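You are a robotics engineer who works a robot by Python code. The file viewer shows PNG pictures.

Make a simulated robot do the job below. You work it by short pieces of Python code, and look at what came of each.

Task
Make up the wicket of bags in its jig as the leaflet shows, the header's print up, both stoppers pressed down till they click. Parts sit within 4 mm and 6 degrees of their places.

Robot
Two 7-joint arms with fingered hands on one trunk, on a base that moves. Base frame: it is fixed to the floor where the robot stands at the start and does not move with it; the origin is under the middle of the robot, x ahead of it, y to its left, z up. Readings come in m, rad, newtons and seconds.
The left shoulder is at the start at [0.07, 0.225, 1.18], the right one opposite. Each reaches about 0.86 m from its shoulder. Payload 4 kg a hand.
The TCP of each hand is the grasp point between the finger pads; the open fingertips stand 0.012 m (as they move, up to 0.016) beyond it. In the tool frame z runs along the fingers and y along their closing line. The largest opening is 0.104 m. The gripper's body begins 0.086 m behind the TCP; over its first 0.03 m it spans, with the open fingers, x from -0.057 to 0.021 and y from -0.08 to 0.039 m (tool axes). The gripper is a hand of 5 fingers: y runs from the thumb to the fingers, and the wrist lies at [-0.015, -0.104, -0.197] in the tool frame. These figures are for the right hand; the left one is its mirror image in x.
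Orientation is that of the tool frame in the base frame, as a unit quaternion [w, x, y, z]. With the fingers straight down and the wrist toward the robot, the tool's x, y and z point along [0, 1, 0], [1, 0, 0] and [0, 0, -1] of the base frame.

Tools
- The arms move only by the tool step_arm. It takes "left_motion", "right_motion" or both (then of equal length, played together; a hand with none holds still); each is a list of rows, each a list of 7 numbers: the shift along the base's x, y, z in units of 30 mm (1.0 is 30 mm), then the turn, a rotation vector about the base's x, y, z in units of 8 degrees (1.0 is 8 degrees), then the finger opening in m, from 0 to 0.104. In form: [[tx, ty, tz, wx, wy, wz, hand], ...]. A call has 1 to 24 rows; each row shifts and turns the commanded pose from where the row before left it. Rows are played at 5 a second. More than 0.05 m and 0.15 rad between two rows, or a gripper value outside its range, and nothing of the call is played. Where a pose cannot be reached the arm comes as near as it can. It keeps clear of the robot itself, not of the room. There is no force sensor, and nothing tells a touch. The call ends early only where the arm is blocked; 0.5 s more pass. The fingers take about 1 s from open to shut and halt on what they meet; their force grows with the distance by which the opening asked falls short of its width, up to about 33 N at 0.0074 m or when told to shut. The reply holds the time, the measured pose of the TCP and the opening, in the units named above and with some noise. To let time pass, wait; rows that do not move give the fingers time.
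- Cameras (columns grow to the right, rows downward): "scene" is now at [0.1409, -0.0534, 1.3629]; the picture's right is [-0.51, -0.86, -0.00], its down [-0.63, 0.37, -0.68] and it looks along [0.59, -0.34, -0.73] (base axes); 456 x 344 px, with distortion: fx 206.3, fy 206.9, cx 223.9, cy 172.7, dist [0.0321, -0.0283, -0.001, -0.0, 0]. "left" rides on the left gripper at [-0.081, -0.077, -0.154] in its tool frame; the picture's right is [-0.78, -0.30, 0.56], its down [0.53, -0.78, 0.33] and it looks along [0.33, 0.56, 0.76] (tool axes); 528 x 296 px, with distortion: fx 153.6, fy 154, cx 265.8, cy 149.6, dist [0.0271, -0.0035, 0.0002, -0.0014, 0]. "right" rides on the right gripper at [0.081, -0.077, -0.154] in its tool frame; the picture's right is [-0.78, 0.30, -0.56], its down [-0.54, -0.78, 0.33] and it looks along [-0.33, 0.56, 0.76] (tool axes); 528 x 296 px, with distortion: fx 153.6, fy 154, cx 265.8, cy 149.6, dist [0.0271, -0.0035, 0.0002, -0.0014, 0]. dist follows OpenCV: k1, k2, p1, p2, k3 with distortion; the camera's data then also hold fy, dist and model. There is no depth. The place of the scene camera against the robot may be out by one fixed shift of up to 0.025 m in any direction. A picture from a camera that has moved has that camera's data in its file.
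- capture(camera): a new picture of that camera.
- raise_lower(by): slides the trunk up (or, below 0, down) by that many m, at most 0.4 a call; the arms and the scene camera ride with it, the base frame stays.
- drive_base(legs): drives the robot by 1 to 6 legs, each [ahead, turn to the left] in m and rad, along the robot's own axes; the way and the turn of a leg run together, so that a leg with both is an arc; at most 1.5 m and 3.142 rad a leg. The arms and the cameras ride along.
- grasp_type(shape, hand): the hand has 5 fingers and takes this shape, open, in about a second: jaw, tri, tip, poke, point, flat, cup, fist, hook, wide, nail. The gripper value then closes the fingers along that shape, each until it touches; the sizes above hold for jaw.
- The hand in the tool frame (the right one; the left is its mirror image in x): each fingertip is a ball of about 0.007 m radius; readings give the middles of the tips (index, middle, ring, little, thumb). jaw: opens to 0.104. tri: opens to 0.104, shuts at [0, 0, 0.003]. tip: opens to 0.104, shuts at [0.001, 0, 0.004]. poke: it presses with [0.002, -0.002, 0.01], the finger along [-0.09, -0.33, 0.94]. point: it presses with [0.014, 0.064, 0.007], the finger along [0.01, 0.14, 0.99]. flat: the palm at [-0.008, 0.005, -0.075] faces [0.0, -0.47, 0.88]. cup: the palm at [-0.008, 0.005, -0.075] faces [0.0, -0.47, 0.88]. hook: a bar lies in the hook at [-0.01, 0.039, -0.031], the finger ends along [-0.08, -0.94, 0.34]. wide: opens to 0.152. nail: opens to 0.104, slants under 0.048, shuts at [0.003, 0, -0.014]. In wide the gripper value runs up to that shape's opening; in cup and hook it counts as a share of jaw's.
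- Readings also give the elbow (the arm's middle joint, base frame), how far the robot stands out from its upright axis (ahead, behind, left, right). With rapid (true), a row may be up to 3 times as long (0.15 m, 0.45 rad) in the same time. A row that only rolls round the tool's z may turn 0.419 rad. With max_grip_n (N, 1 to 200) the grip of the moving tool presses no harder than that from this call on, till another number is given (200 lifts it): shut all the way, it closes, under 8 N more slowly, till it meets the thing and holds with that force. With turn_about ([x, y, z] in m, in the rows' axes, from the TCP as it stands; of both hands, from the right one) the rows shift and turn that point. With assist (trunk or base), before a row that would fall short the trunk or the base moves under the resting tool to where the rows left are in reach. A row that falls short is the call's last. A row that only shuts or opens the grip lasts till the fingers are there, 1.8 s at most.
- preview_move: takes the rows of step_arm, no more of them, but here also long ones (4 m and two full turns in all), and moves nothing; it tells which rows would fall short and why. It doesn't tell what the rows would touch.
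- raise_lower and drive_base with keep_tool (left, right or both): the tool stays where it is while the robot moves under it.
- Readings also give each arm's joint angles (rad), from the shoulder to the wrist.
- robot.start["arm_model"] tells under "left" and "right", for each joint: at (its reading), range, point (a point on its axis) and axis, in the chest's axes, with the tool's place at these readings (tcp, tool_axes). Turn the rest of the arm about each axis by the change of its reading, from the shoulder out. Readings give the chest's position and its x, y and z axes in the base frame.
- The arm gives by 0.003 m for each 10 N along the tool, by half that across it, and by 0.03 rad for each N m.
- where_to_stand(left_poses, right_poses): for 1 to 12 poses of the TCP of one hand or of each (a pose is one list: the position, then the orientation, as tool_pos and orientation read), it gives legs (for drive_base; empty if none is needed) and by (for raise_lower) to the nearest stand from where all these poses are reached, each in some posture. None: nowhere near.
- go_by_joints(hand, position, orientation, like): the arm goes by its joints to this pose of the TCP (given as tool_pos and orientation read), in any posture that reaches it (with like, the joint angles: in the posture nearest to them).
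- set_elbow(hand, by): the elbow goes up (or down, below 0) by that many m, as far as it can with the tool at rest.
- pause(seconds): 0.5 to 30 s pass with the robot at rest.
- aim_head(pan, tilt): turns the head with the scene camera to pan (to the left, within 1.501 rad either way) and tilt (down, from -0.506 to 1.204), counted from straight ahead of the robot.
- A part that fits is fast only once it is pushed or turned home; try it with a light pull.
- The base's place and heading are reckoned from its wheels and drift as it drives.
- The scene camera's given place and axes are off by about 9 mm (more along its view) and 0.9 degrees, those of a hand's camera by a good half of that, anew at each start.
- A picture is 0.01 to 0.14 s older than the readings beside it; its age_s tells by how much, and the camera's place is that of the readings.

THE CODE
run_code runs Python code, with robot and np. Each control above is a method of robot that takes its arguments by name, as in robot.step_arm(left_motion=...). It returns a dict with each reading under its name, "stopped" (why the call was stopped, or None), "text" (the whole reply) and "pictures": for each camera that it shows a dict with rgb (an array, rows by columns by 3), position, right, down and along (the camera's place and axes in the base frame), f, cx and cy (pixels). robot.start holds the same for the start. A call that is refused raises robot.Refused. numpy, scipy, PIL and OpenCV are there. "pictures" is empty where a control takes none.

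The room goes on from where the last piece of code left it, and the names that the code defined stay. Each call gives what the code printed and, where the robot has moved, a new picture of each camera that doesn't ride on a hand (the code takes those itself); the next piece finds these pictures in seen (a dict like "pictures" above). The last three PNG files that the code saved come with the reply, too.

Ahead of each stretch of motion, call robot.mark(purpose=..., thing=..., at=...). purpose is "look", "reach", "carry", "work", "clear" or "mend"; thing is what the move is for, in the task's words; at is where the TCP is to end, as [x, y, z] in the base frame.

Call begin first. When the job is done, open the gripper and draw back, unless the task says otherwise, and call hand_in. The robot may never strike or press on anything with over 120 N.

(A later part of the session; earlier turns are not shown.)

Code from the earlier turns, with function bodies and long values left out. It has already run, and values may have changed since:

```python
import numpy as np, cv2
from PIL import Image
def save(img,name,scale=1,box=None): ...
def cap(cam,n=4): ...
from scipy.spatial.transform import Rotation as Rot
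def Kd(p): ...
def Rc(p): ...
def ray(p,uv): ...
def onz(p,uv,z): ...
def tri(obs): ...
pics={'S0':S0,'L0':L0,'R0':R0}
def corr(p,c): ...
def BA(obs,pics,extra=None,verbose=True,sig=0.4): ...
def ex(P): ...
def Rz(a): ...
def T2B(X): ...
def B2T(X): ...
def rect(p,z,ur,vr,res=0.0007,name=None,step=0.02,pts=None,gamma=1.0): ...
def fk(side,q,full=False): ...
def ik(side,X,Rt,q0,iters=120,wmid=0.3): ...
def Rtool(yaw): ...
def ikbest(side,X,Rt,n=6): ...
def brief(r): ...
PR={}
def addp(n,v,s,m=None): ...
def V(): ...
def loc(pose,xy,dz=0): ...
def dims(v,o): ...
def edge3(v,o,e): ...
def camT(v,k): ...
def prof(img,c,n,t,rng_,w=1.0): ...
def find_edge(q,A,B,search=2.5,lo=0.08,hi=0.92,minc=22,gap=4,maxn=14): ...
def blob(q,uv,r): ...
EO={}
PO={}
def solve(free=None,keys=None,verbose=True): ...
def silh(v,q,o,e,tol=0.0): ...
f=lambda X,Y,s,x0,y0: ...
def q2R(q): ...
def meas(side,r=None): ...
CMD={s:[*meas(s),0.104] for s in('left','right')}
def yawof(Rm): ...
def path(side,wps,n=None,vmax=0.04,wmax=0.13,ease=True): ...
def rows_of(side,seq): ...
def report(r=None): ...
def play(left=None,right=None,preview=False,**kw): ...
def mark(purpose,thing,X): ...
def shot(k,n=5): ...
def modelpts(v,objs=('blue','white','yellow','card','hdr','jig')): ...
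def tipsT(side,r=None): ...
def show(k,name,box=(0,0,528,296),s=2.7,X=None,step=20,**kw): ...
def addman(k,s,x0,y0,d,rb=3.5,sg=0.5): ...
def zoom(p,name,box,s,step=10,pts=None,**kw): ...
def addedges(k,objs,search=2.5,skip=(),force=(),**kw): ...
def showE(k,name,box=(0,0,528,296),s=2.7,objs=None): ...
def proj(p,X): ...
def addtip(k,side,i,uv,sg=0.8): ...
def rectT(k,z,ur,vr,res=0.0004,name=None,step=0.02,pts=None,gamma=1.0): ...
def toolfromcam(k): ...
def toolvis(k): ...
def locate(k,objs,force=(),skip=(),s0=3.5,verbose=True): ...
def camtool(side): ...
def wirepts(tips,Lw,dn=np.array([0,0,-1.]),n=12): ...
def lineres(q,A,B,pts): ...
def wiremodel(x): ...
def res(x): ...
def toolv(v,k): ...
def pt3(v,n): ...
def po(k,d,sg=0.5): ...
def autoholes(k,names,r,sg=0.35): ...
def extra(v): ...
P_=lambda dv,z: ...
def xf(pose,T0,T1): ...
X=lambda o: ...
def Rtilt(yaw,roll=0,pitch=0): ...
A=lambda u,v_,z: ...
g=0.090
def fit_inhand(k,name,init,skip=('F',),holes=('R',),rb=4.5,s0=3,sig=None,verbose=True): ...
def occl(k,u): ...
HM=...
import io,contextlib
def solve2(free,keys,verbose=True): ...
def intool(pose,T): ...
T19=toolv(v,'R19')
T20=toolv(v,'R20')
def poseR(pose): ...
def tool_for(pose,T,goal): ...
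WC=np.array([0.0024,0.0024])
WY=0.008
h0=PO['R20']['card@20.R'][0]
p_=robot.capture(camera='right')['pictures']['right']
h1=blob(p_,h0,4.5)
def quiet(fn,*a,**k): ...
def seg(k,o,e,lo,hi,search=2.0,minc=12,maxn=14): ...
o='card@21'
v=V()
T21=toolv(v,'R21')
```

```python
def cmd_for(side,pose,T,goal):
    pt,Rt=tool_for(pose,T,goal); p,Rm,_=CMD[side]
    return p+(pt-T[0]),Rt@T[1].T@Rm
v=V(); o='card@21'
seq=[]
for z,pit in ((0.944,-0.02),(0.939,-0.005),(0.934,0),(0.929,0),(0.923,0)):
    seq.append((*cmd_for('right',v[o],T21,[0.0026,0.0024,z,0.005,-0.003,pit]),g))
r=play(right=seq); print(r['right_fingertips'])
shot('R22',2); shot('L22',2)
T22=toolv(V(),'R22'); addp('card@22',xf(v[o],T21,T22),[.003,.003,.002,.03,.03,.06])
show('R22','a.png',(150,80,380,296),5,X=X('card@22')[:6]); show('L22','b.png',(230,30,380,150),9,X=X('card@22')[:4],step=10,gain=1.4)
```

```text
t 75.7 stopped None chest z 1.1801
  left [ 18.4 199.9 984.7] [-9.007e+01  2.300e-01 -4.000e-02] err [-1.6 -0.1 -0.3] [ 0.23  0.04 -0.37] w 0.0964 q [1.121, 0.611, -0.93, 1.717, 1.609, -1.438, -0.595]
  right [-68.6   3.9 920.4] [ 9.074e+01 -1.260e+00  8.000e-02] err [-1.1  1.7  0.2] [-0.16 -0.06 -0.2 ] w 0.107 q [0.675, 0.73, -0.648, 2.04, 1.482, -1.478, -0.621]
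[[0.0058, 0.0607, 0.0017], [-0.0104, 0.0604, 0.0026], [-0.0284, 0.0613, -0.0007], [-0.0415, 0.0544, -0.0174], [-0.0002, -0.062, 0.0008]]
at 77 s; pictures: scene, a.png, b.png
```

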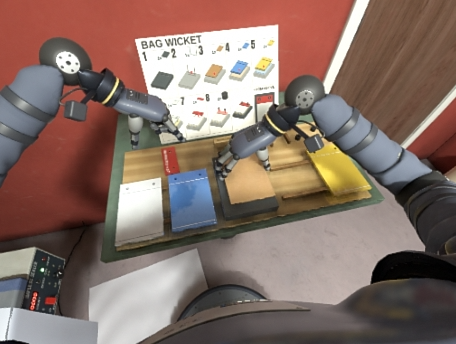

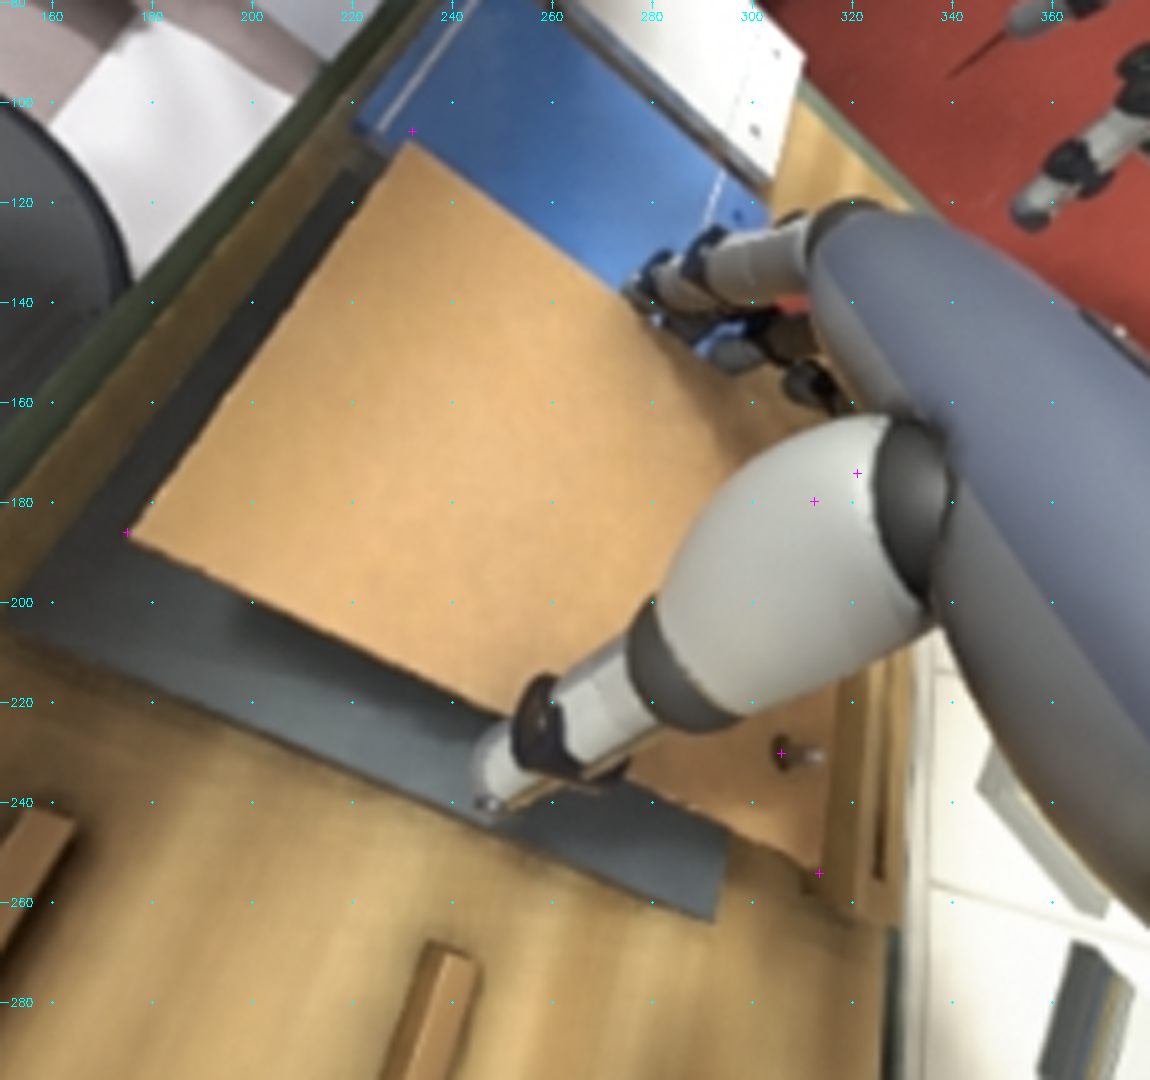

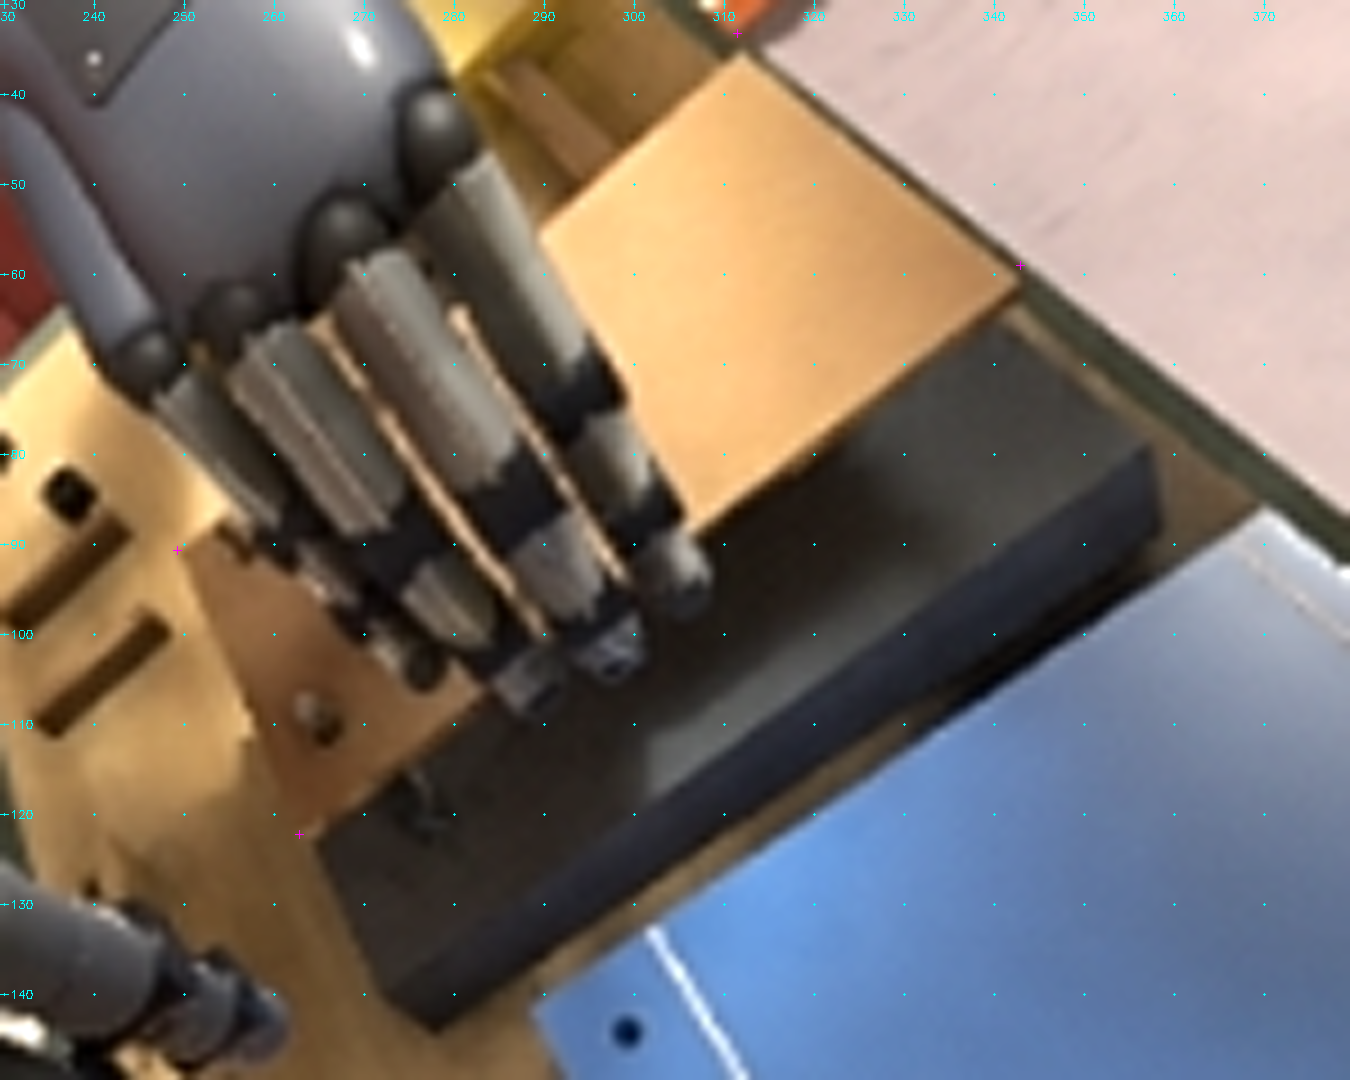

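```python
p=CMD['right'][0].copy(); Rm=CMD['right'][1]
seq=[(A(p[0]+0.0005,p[1],z),Rm,g) for z in (0.913,0.904,0.896,0.8915,0.8892)]
r=play(right=seq)
mark('clear','backing card',(-0.075,0.0,0.93))
seq=[(A(p[0]+0.0005,p[1],0.8892),Rm,0.112),(A(p[0]+0.0005,p[1],0.8892),Rm,0.122),(A(p[0]+0.0005,p[1],0.890),Rm,0.124),(A(p[0]-0.001,p[1],0.90),Rm,0.124),(A(p[0]-0.005,p[1]-0.002,0.922),Rm,0.124)]
r=play(right=seq,max_grip_n=200); print(r['right_fingertips'])
shot('R23',2); shot('L23',2)
show('R23','a.png',(130,60,380,296),4.5,X=[]); show('L23','b.png',(230,30,380,150),9,X=[],step=10,gain=1.4)
```

```text
t 80.2 stopped None chest z 1.1801
  left [ 18.4 199.9 984.6] [-9.007e+01  2.300e-01 -4.000e-02] err [-1.6 -0.1 -0.4] [ 0.23  0.04 -0.37] w 0.0964 q [1.121, 0.611, -0.93, 1.717, 1.609, -1.438, -0.595]
  right [-67.3   3.7 889.8] [90.74 -1.36  0.22] err [-0.4  1.5  0.6] [-0.07  0.07 -0.2 ] w 0.1085 q [0.618, 0.73, -0.67, 2.009, 1.438, -1.426, -0.681]
t 82.5 stopped None chest z 1.1801
  left [ 18.2 200.  984.7] [-9.007e+01  2.300e-01 -4.000e-02] err [-1.8 -0.  -0.3] [ 0.23  0.04 -0.37] w 0.0964 q [1.121, 0.611, -0.93, 1.717, 1.609, -1.438, -0.595]
  right [-7.200e+01  1.000e-01  9.232e+02] [ 9.074e+01 -1.280e+00 -3.000e-02] err [ 0.4 -0.1  1.2] [-0.14 -0.17 -0.2 ] w 0.1237 q [0.668, 0.745, -0.641, 2.059, 1.489, -1.475, -0.616]
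[[0.0061, 0.0688, -0.0026], [-0.0105, 0.0694, -0.0022], [-0.0276, 0.0688, -0.006], [-0.0424, 0.0657, -0.0255], [-0.0001, -0.0698, -0.004]]
at 84 s; pictures: scene, a.png, b.png
```

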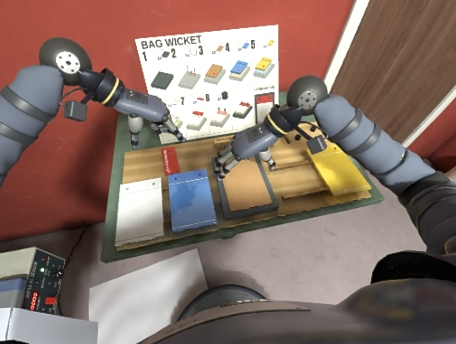

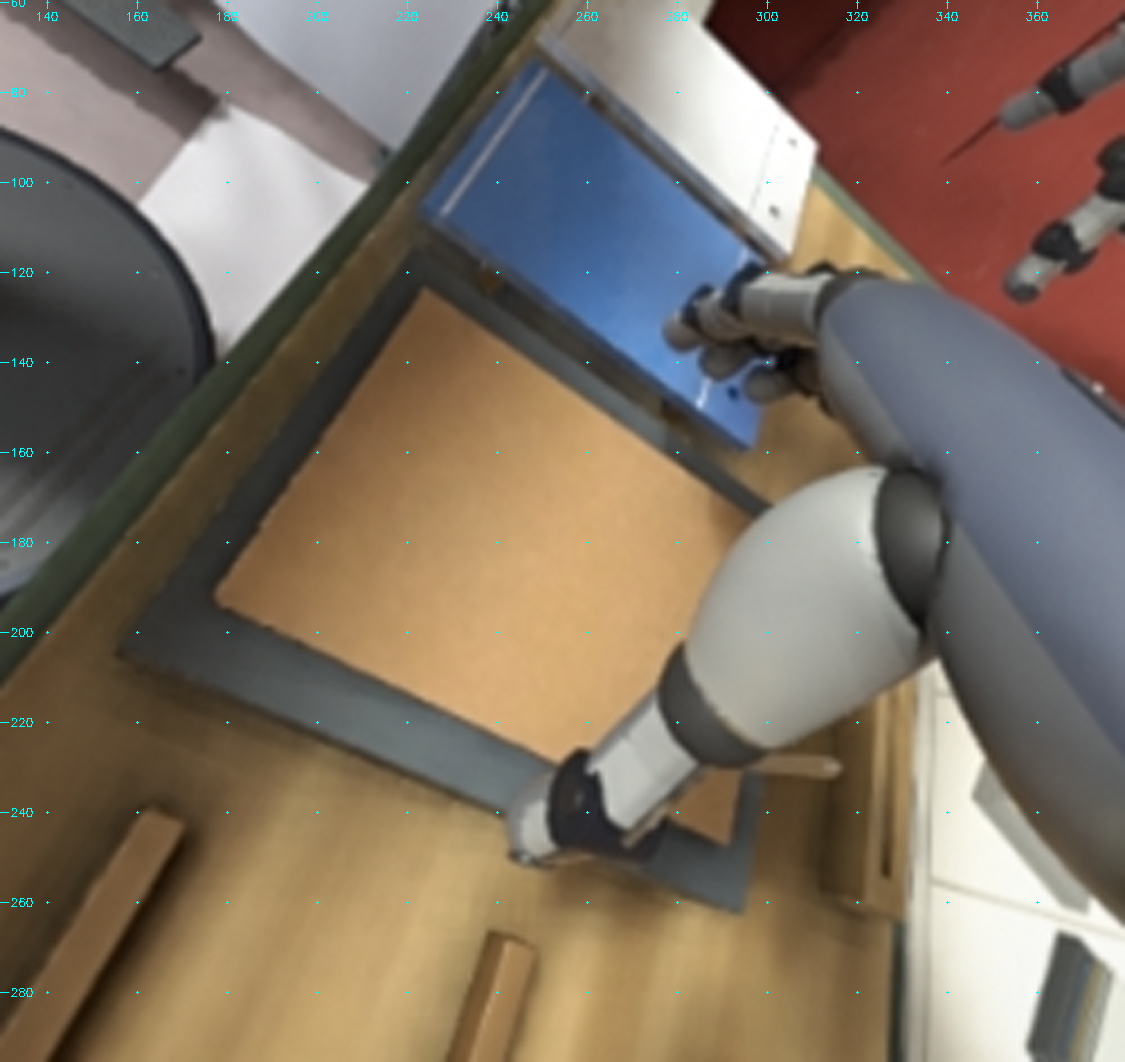

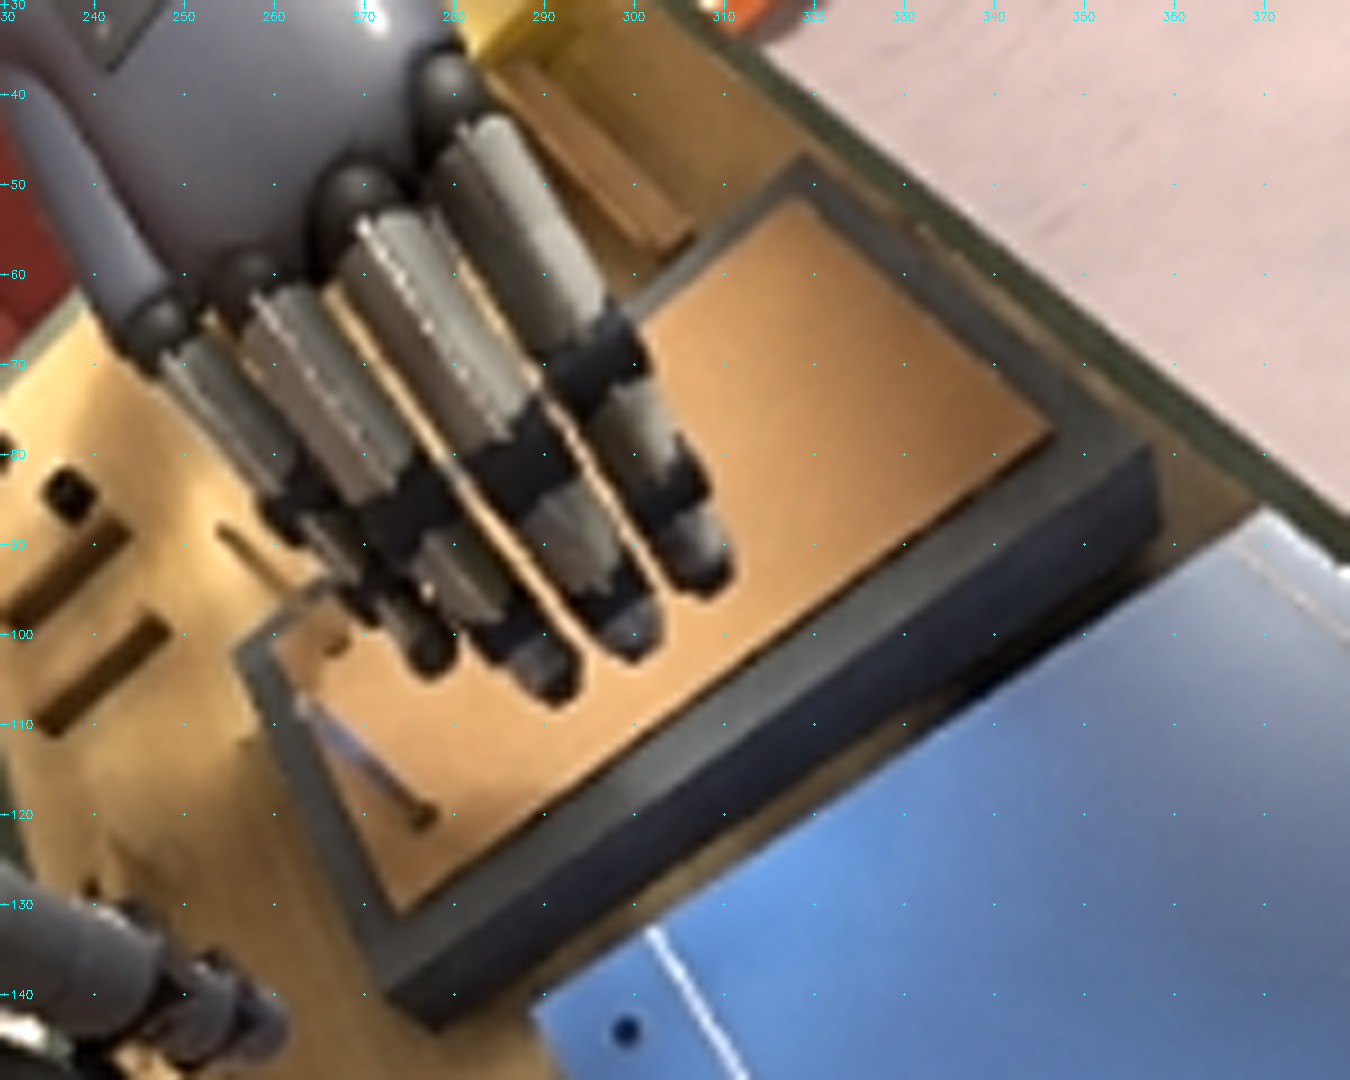

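```python
mark('reach','blue pack of bags',(-0.085,0.151,0.867))
r=robot.grasp_type(shape='wide',hand='left'); CMD['left'][2]=0.152
RgL=Rtilt(-89.7,-1.0); RgR=Rtilt(90.3,1.0)
sr=path('right',[((-0.08,-0.05,0.94),None,0.122),((-0.08,-0.24,0.93),RgR,0.118),((-0.080,-0.279,0.897),None,0.118)],vmax=0.036)
sl=path('left',[((-0.06,0.165,0.95),RgL,0.120),((-0.0835,0.1527,0.89),None,0.1145)],n=len(sr))
print(len(sr))
r=play(sl,sr,max_grip_n=200); print(r['left_fingertips'])
shot('L24',3); shot('R24',3); shot('S24',3)
quiet(locate,'L24',('blue','white'),s0=3,skip=[('blue','F')])
v=V(); print(np.round(toolv(v,'L24')[0]*1000,1),yawof(toolv(v,'L24')[1]))
for i in range(5): print(i,np.round(pt3(v,'T:L24:%d'%i)*1000,1))
showE('L24','a.png',(180,40,470,296),4.5); show('R24','b.png',(130,40,400,296),4.5,X=[v['wL'],v['wR']]+X('yellow')[:6]); show('S24','c.png',(190,130,330,230),9,X=[v['wL'],v['wR']],step=10)
```

```text
10
t 87.6 stopped None chest z 1.1808
  left [-85.  151.4 892. ] [-89.84  -0.83  -0.1 ] err [-1.5 -1.3  2. ] [ 0.17  0.09 -0.14] w 0.114 q [0.874, 0.654, -1.066, 2.049, 1.342, -1.22, -0.384]
  right [ -79.4 -278.4  896.2] [90.16 -0.9   0.15] err [ 0.6  0.6 -0.8] [-0.1   0.15 -0.14] w 0.1169 q [0.234, 1.269, -0.234, 1.67, 1.934, -1.506, -1.422]
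[[-0.0056, 0.0629, 0.0005], [0.0111, 0.0641, -0.0002], [0.0279, 0.0654, -0.0032], [0.0433, 0.0623, -0.0234], [-0.0003, -0.0636, -0.0006]]
[-85.3 151.4 891.2] [-89.91  -0.86  -0.17]
0 [-90.8  88.5 891.7]
1 [-74.1  87.3 892.4]
2 [-57.2  86.1 895.3]
3 [-41.8  89.5 915.4]
4 [-85.7 215.  890.9]
at 88 s; pictures: scene, a.png, b.png, c.png
```

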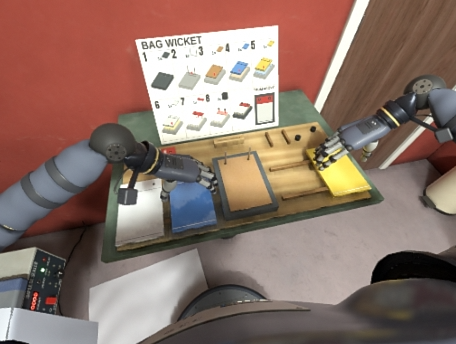

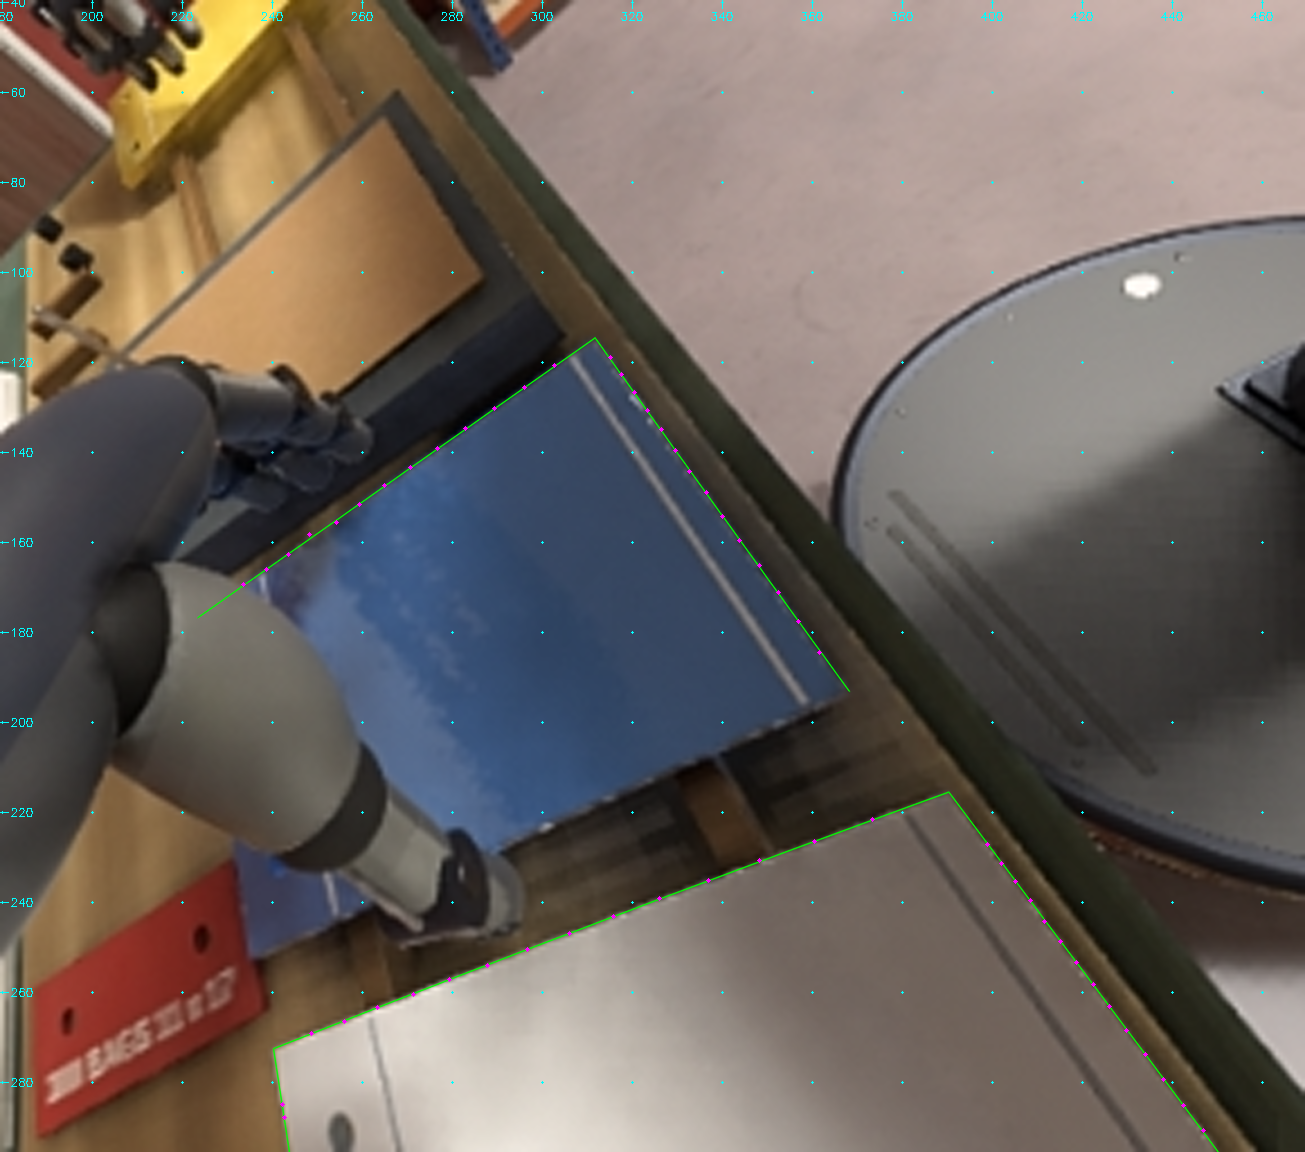

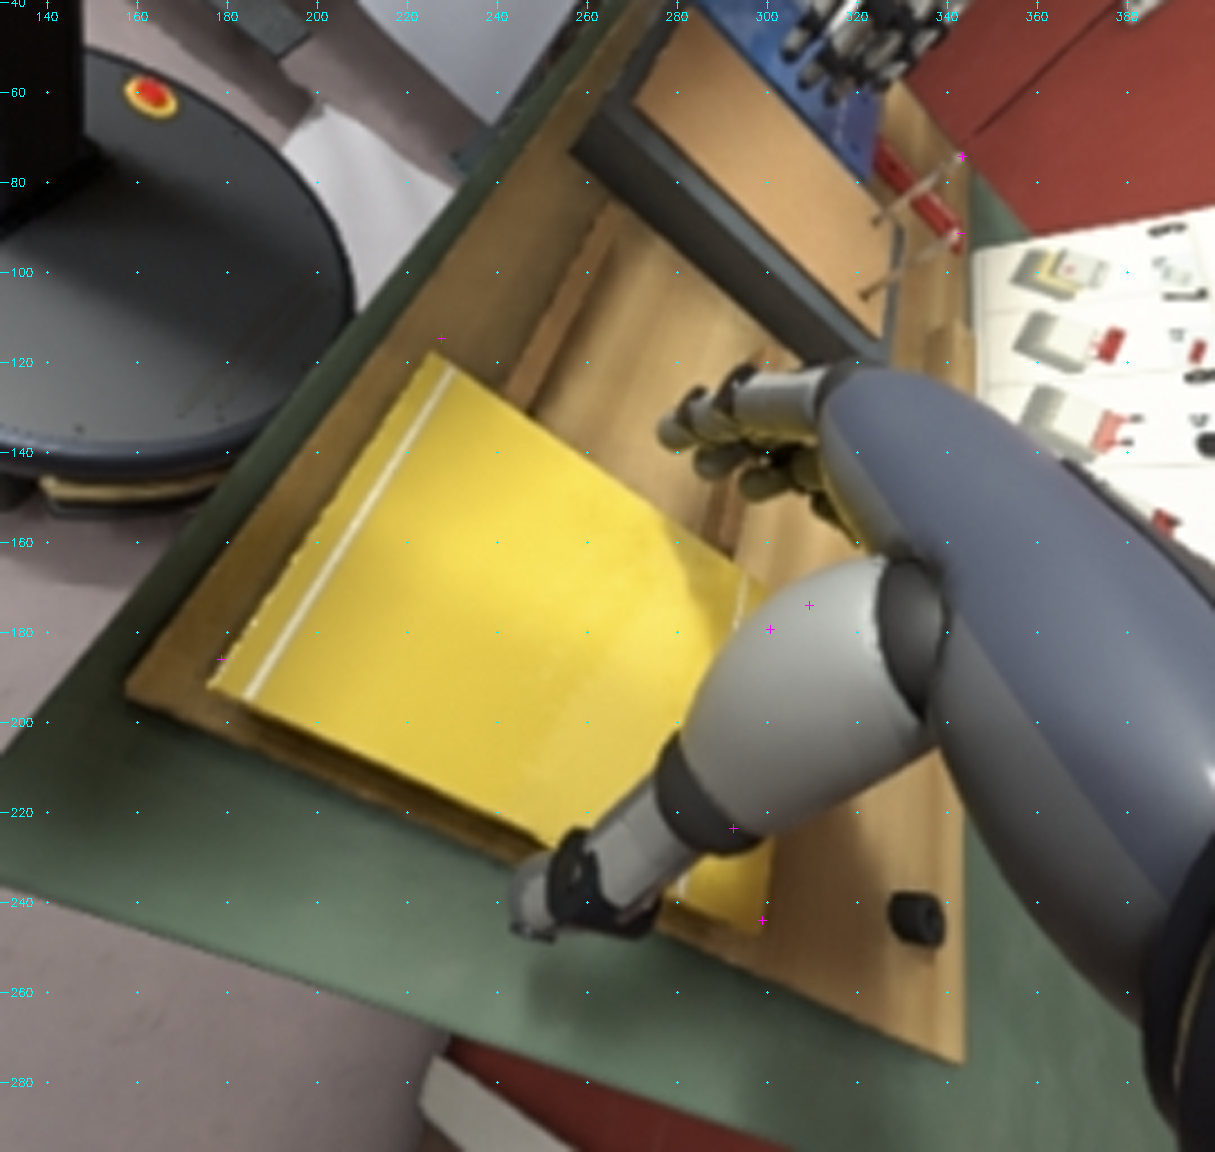

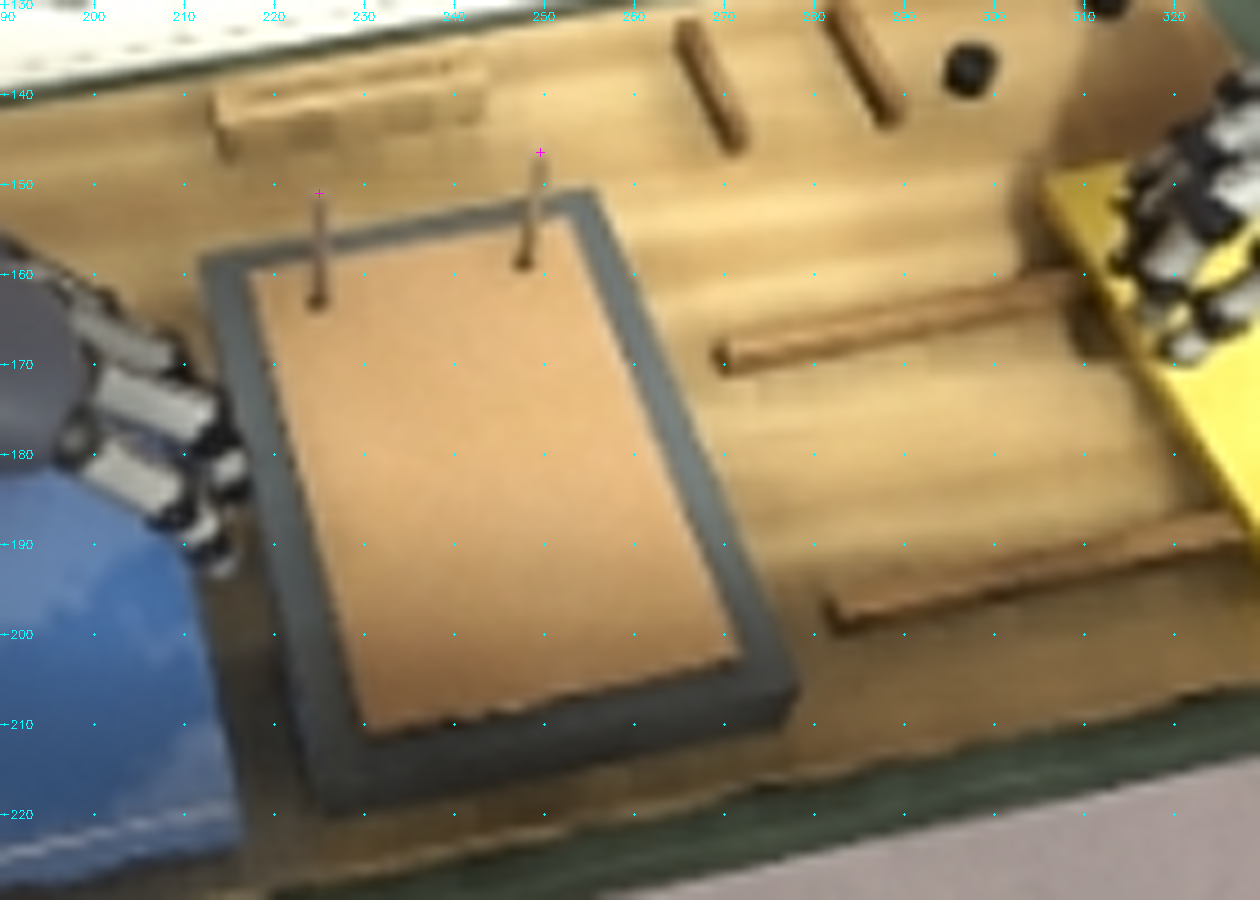

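```python
p=CMD['left'][0].copy(); Rm=CMD['left'][1]
seq=[(A(p[0],p[1]-0.0005,z),Rm,0.1145) for z in (0.883,0.875,0.869,0.8652)]
r=play(seq)
if abs(meas('left')[0][2]-0.8652)<0.003:
    r=play([(seq[-1][0],Rm,w) for w in (0.104,0.09,0.09,0.09)],max_grip_n=6); print(r['left_fingertips'])
shot('L25',2)
show('L25','a.png',(190,90,390,280),6,X=np.r_[X('blue')[:6],tipsT('left')])
```

```text
t 88.9 stopped None chest z 1.1808
  left [-84.7 150.6 866. ] [-89.84  -0.83  -0.1 ] err [-1.2 -1.6  0.8] [ 0.17  0.09 -0.14] w 0.1137 q [0.833, 0.654, -1.087, 2.021, 1.307, -1.18, -0.422]
  right [ -79.7 -278.8  896.2] [90.16 -0.79  0.13] err [ 0.3  0.2 -0.8] [-0.21  0.13 -0.14] w 0.1169 q [0.232, 1.271, -0.232, 1.672, 1.934, -1.506, -1.422]
t 90.0 stopped None chest z 1.1808
  left [-84.6 152.1 866.9] [-89.95  -1.07  -0.17] err [-1.1 -0.1  1.7] [-0.07  0.17 -0.26] w 0.1082 q [0.831, 0.656, -1.084, 2.021, 1.312, -1.176, -0.426]
  right [ -79.9 -278.7  896.3] [90.16 -0.79  0.13] err [ 0.1  0.3 -0.7] [-0.21  0.13 -0.14] w 0.1169 q [0.232, 1.271, -0.232, 1.672, 1.934, -1.506, -1.422]
[[-0.0064, 0.0625, 0.0011], [0.0115, 0.0611, 0.002], [0.0284, 0.0608, -0.0013], [0.0427, 0.0562, -0.0193], [-0.0004, -0.0615, 0.0001]]
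at 90 s; pictures: scene, a.png
```

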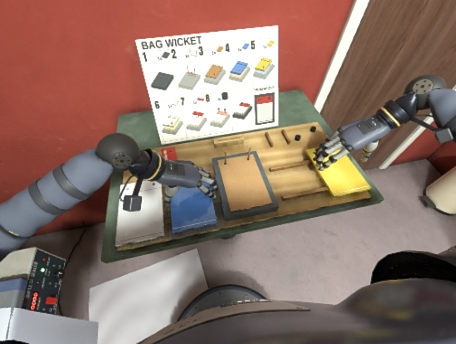

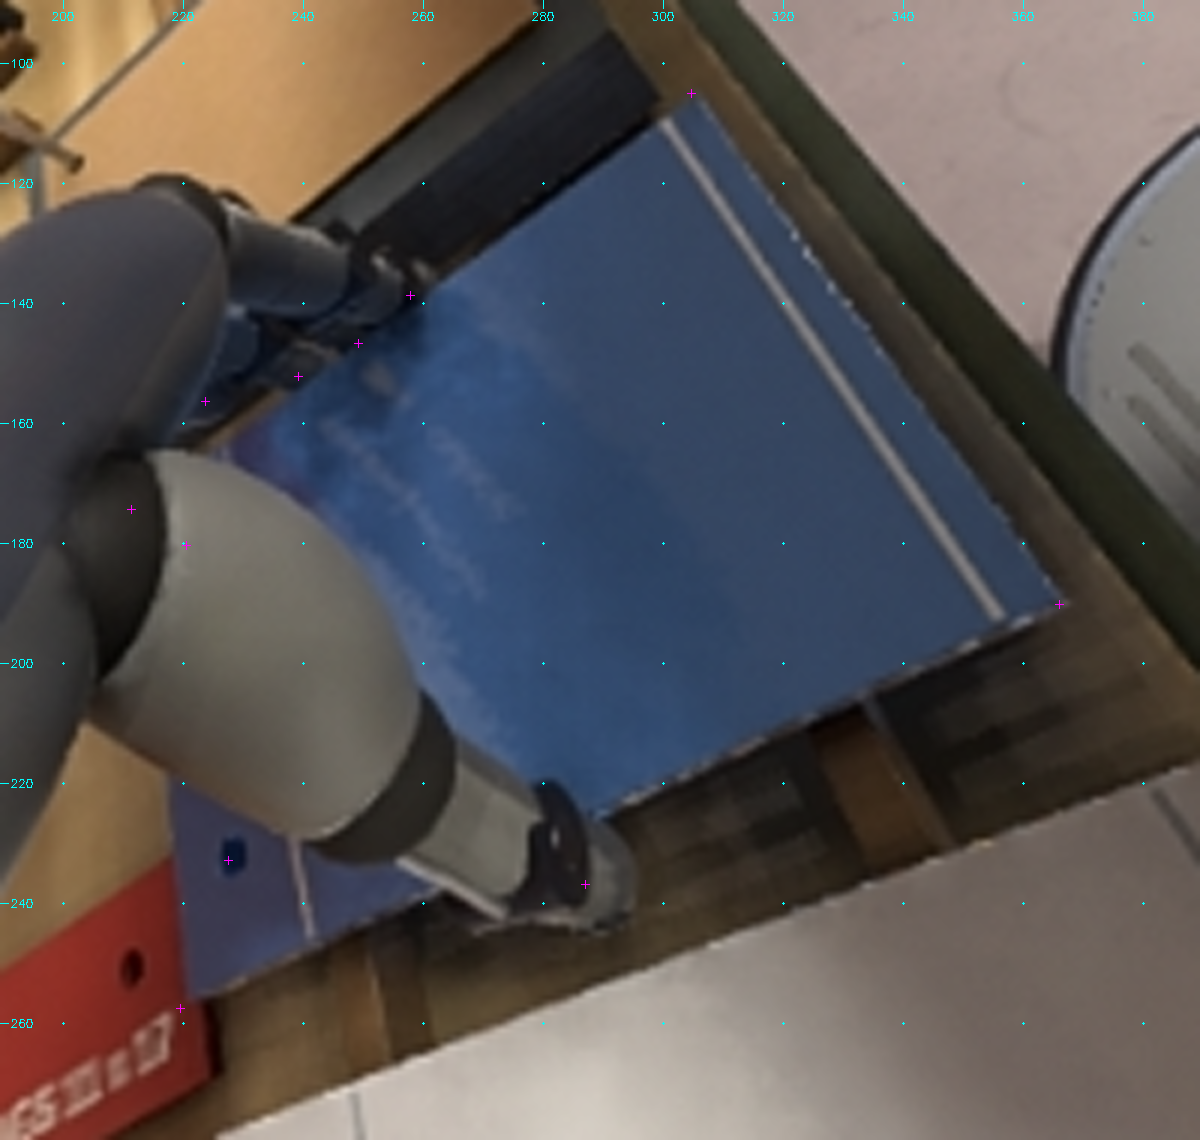

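```python
quiet(locate,'L25',('white',),s0=3); 
mark('carry','blue pack of bags',(-0.068,0.002,0.892))
p=CMD['left'][0].copy(); Rm=CMD['left'][1]; g=0.09
r=play([(p+[0,0,dz],Rm,g) for dz in (0.004,0.011,0.020)]); print(r['left_fingertips'])
shot('L26',2)
ims=[cv2.resize(pics[k]['rgb'][90:270,205:375],None,fx=4.3,fy=4.3,interpolation=cv2.INTER_CUBIC) for k in('L25','L26')]
Image.fromarray(np.hstack(ims)).save('a.png')
```

```text
t 91.0 stopped None chest z 1.1808
  left [-85.3 151.7 883.6] [-89.84  -0.72  -0.11] err [-1.8 -0.5 -1.6] [ 0.28  0.11 -0.14] w 0.1081 q [0.862, 0.654, -1.07, 2.049, 1.33, -1.213, -0.389]
  right [ -79.6 -278.8  896.3] [90.16 -0.79  0.13] err [ 0.4  0.2 -0.7] [-0.21  0.13 -0.14] w 0.1169 q [0.232, 1.271, -0.232, 1.672, 1.934, -1.506, -1.421]
[[-0.0064, 0.0625, 0.0011], [0.0115, 0.0611, 0.002], [0.028, 0.0611, -0.0008], [0.0427, 0.0562, -0.0193], [0.0006, -0.0614, 0.001]]
at 91 s; pictures: scene, a.png
```

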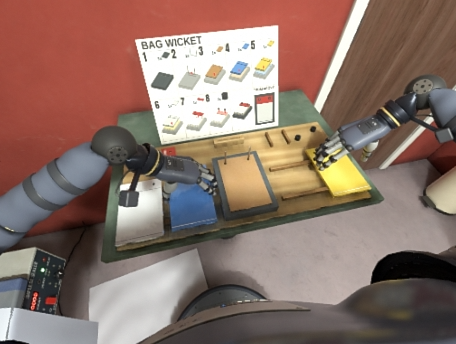

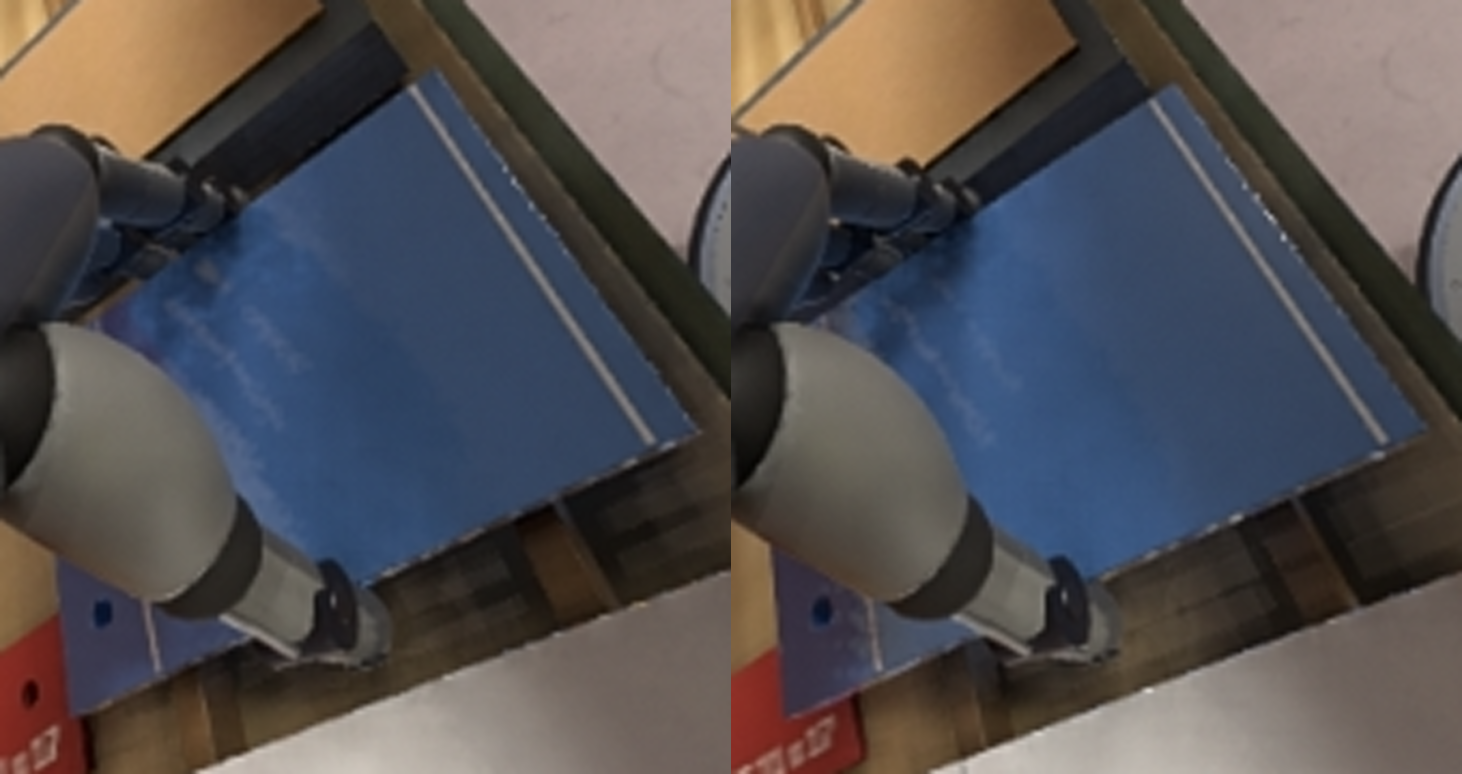

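```python
def fit_own(k,o,init,sig=[.003,.003,.004,.04,.05,.1],s0=4,verbose=True,rb=4.5):
    addp(o,np.r_[init,0,0][:6],sig)
    for it in range(3):
        s_=s0 if it==0 else 1.75
        if k[0]=='R':
            seg(k,o,'N',.05,.95,s_); seg(k,o,'L',.03,.38,s_); seg(k,o,'R',.58,.97,s_); autoholes(k,[o+'.R'],rb,.4)
        else:
            seg(k,o,'N',.05,.95,s_); seg(k,o,'R',.62,.97,s_); seg(k,o,'L',.03,.42,s_); seg(k,o,'F',.03,.17,s_); autoholes(k,[o+'.L'],rb,.4)
        solve2([o],[k],verbose and it==2)
    v=V(); print(np.round(intool(v[o],toolv(v,k))*1000,1))
v=V(); fit_own('L25','blue@25',v['blue'],sig=[.003,.003,.0003,.03,.003,.003])
v=V(); T25=toolv(v,'L25'); T26=toolv(v,'L26')
fit_own('L26','blue@26',xf(v['blue@25'],T25,T26)+[0,0,0.002,0,0.01,-0.05])
showE('L26','a.png',(205,90,375,270),6)
```

```text
L25 whiteN:-0.0/0.1 whiteR:-0.0/0.1 blue@25N:0.1/0.2 blue@25R:-0.1/0.0 blue@25L:-0.0/0.1 blue@25F:0.2/0.1 blue@25.L:(0.2,0.6)
blue@25 [-14.9 152.  871.4   1.8  -4.4   2. ] +- [0.1 0.4 0.3 3.2 4.4 3.4]
cost 6.1 n 84
[[ 70.1 -35.8  -5.3]
 [ 70.2  34.2  -4. ]
 [-82.3  -0.6  -4.5]]
L26 blue@26N:0.0/0.2 blue@26R:-0.0/0.1 blue@26L:-0.0/0.2 blue@26F:0.0/0.1 blue@26.L:(0.3,0.8)
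blue@26 [-15.9 151.2 894.    5.5  12.6 -73.8] +- [ 0.3  0.4  0.7  4.  15.2 15.3]
cost 3.7 n 56
[[ 69.9 -35.1  -9.5]
 [ 70.1  34.9  -7.4]
 [-82.1   0.    3.1]]
at 91 s; pictures: a.png
```

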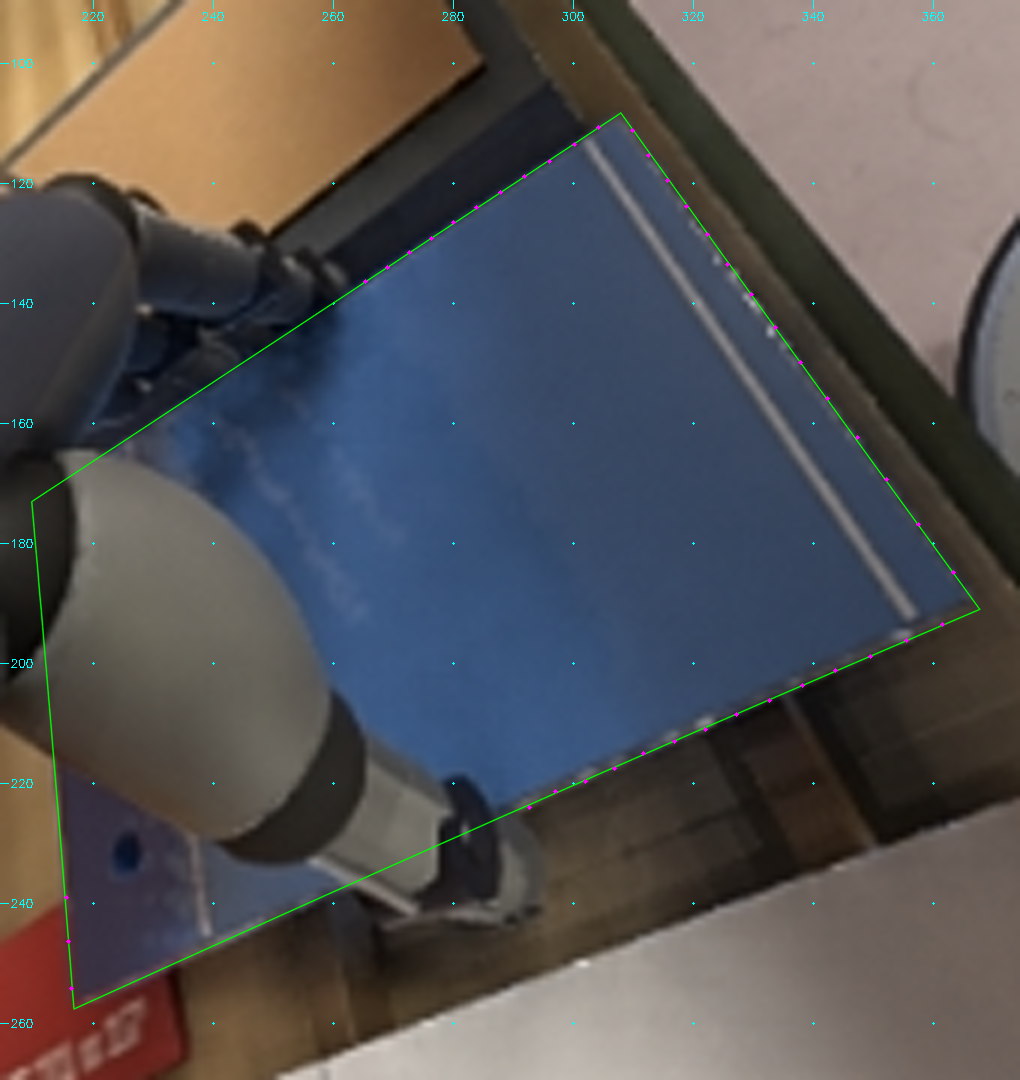

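```python
v=V(); pt,Rt=cmd_for('left',v['blue@26'],T26,[0.0024,0.0024,0.953,0.005,0.0,-0.015]); print(np.round(pt*1000,1),yawof(Rt))
seq=path('left',[((-0.083,0.145,0.915),None,g),((-0.077,0.108,0.950),Rt,g),((pt[0]-0.003,0.035,0.951),None,g),(pt,None,g)],vmax=0.028)
r=play(seq); print(r['left_fingertips'])
shot('L27',2); shot('R27',2); shot('S27',2)
T27=toolv(V(),'L27'); addp('blue@27',xf(v['blue@26'],T26,T27),[.003,.003,.002,.03,.03,.06])
show('L27','a.png',(170,70,400,296),5,X=X('blue@27')); show('R27','b.png',(250,10,370,130),9,X=X('blue@27'),step=10); show('S27','c.png',(170,110,310,220),9,X=X('blue@27'),step=10)
```

```text
[-65.6   3.4 948.3] [-89.65  -1.72  -3.37]
t 93.0 stopped None chest z 1.1796
  left [-67.4   2.3 948.5] [-89.93  -1.28  -3.51] err [-1.8 -1.1  0.2] [ 0.45  0.13 -0.29] w 0.1076 q [1.094, 0.199, -1.138, 1.745, 1.318, -1.299, -0.176]
  right [ -79.5 -279.6  896.6] [90.16 -0.79  0.13] err [ 0.5 -0.6 -0.4] [-0.21  0.13 -0.14] w 0.1169 q [0.234, 1.274, -0.232, 1.674, 1.936, -1.508, -1.419]
[[-0.0062, 0.0621, 0.0021], [0.0116, 0.0609, 0.0031], [0.0273, 0.0619, -0.0013], [0.0427, 0.0562, -0.0193], [0.0006, -0.0614, 0.001]]
at 93 s; pictures: scene, a.png, b.png, c.png
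```

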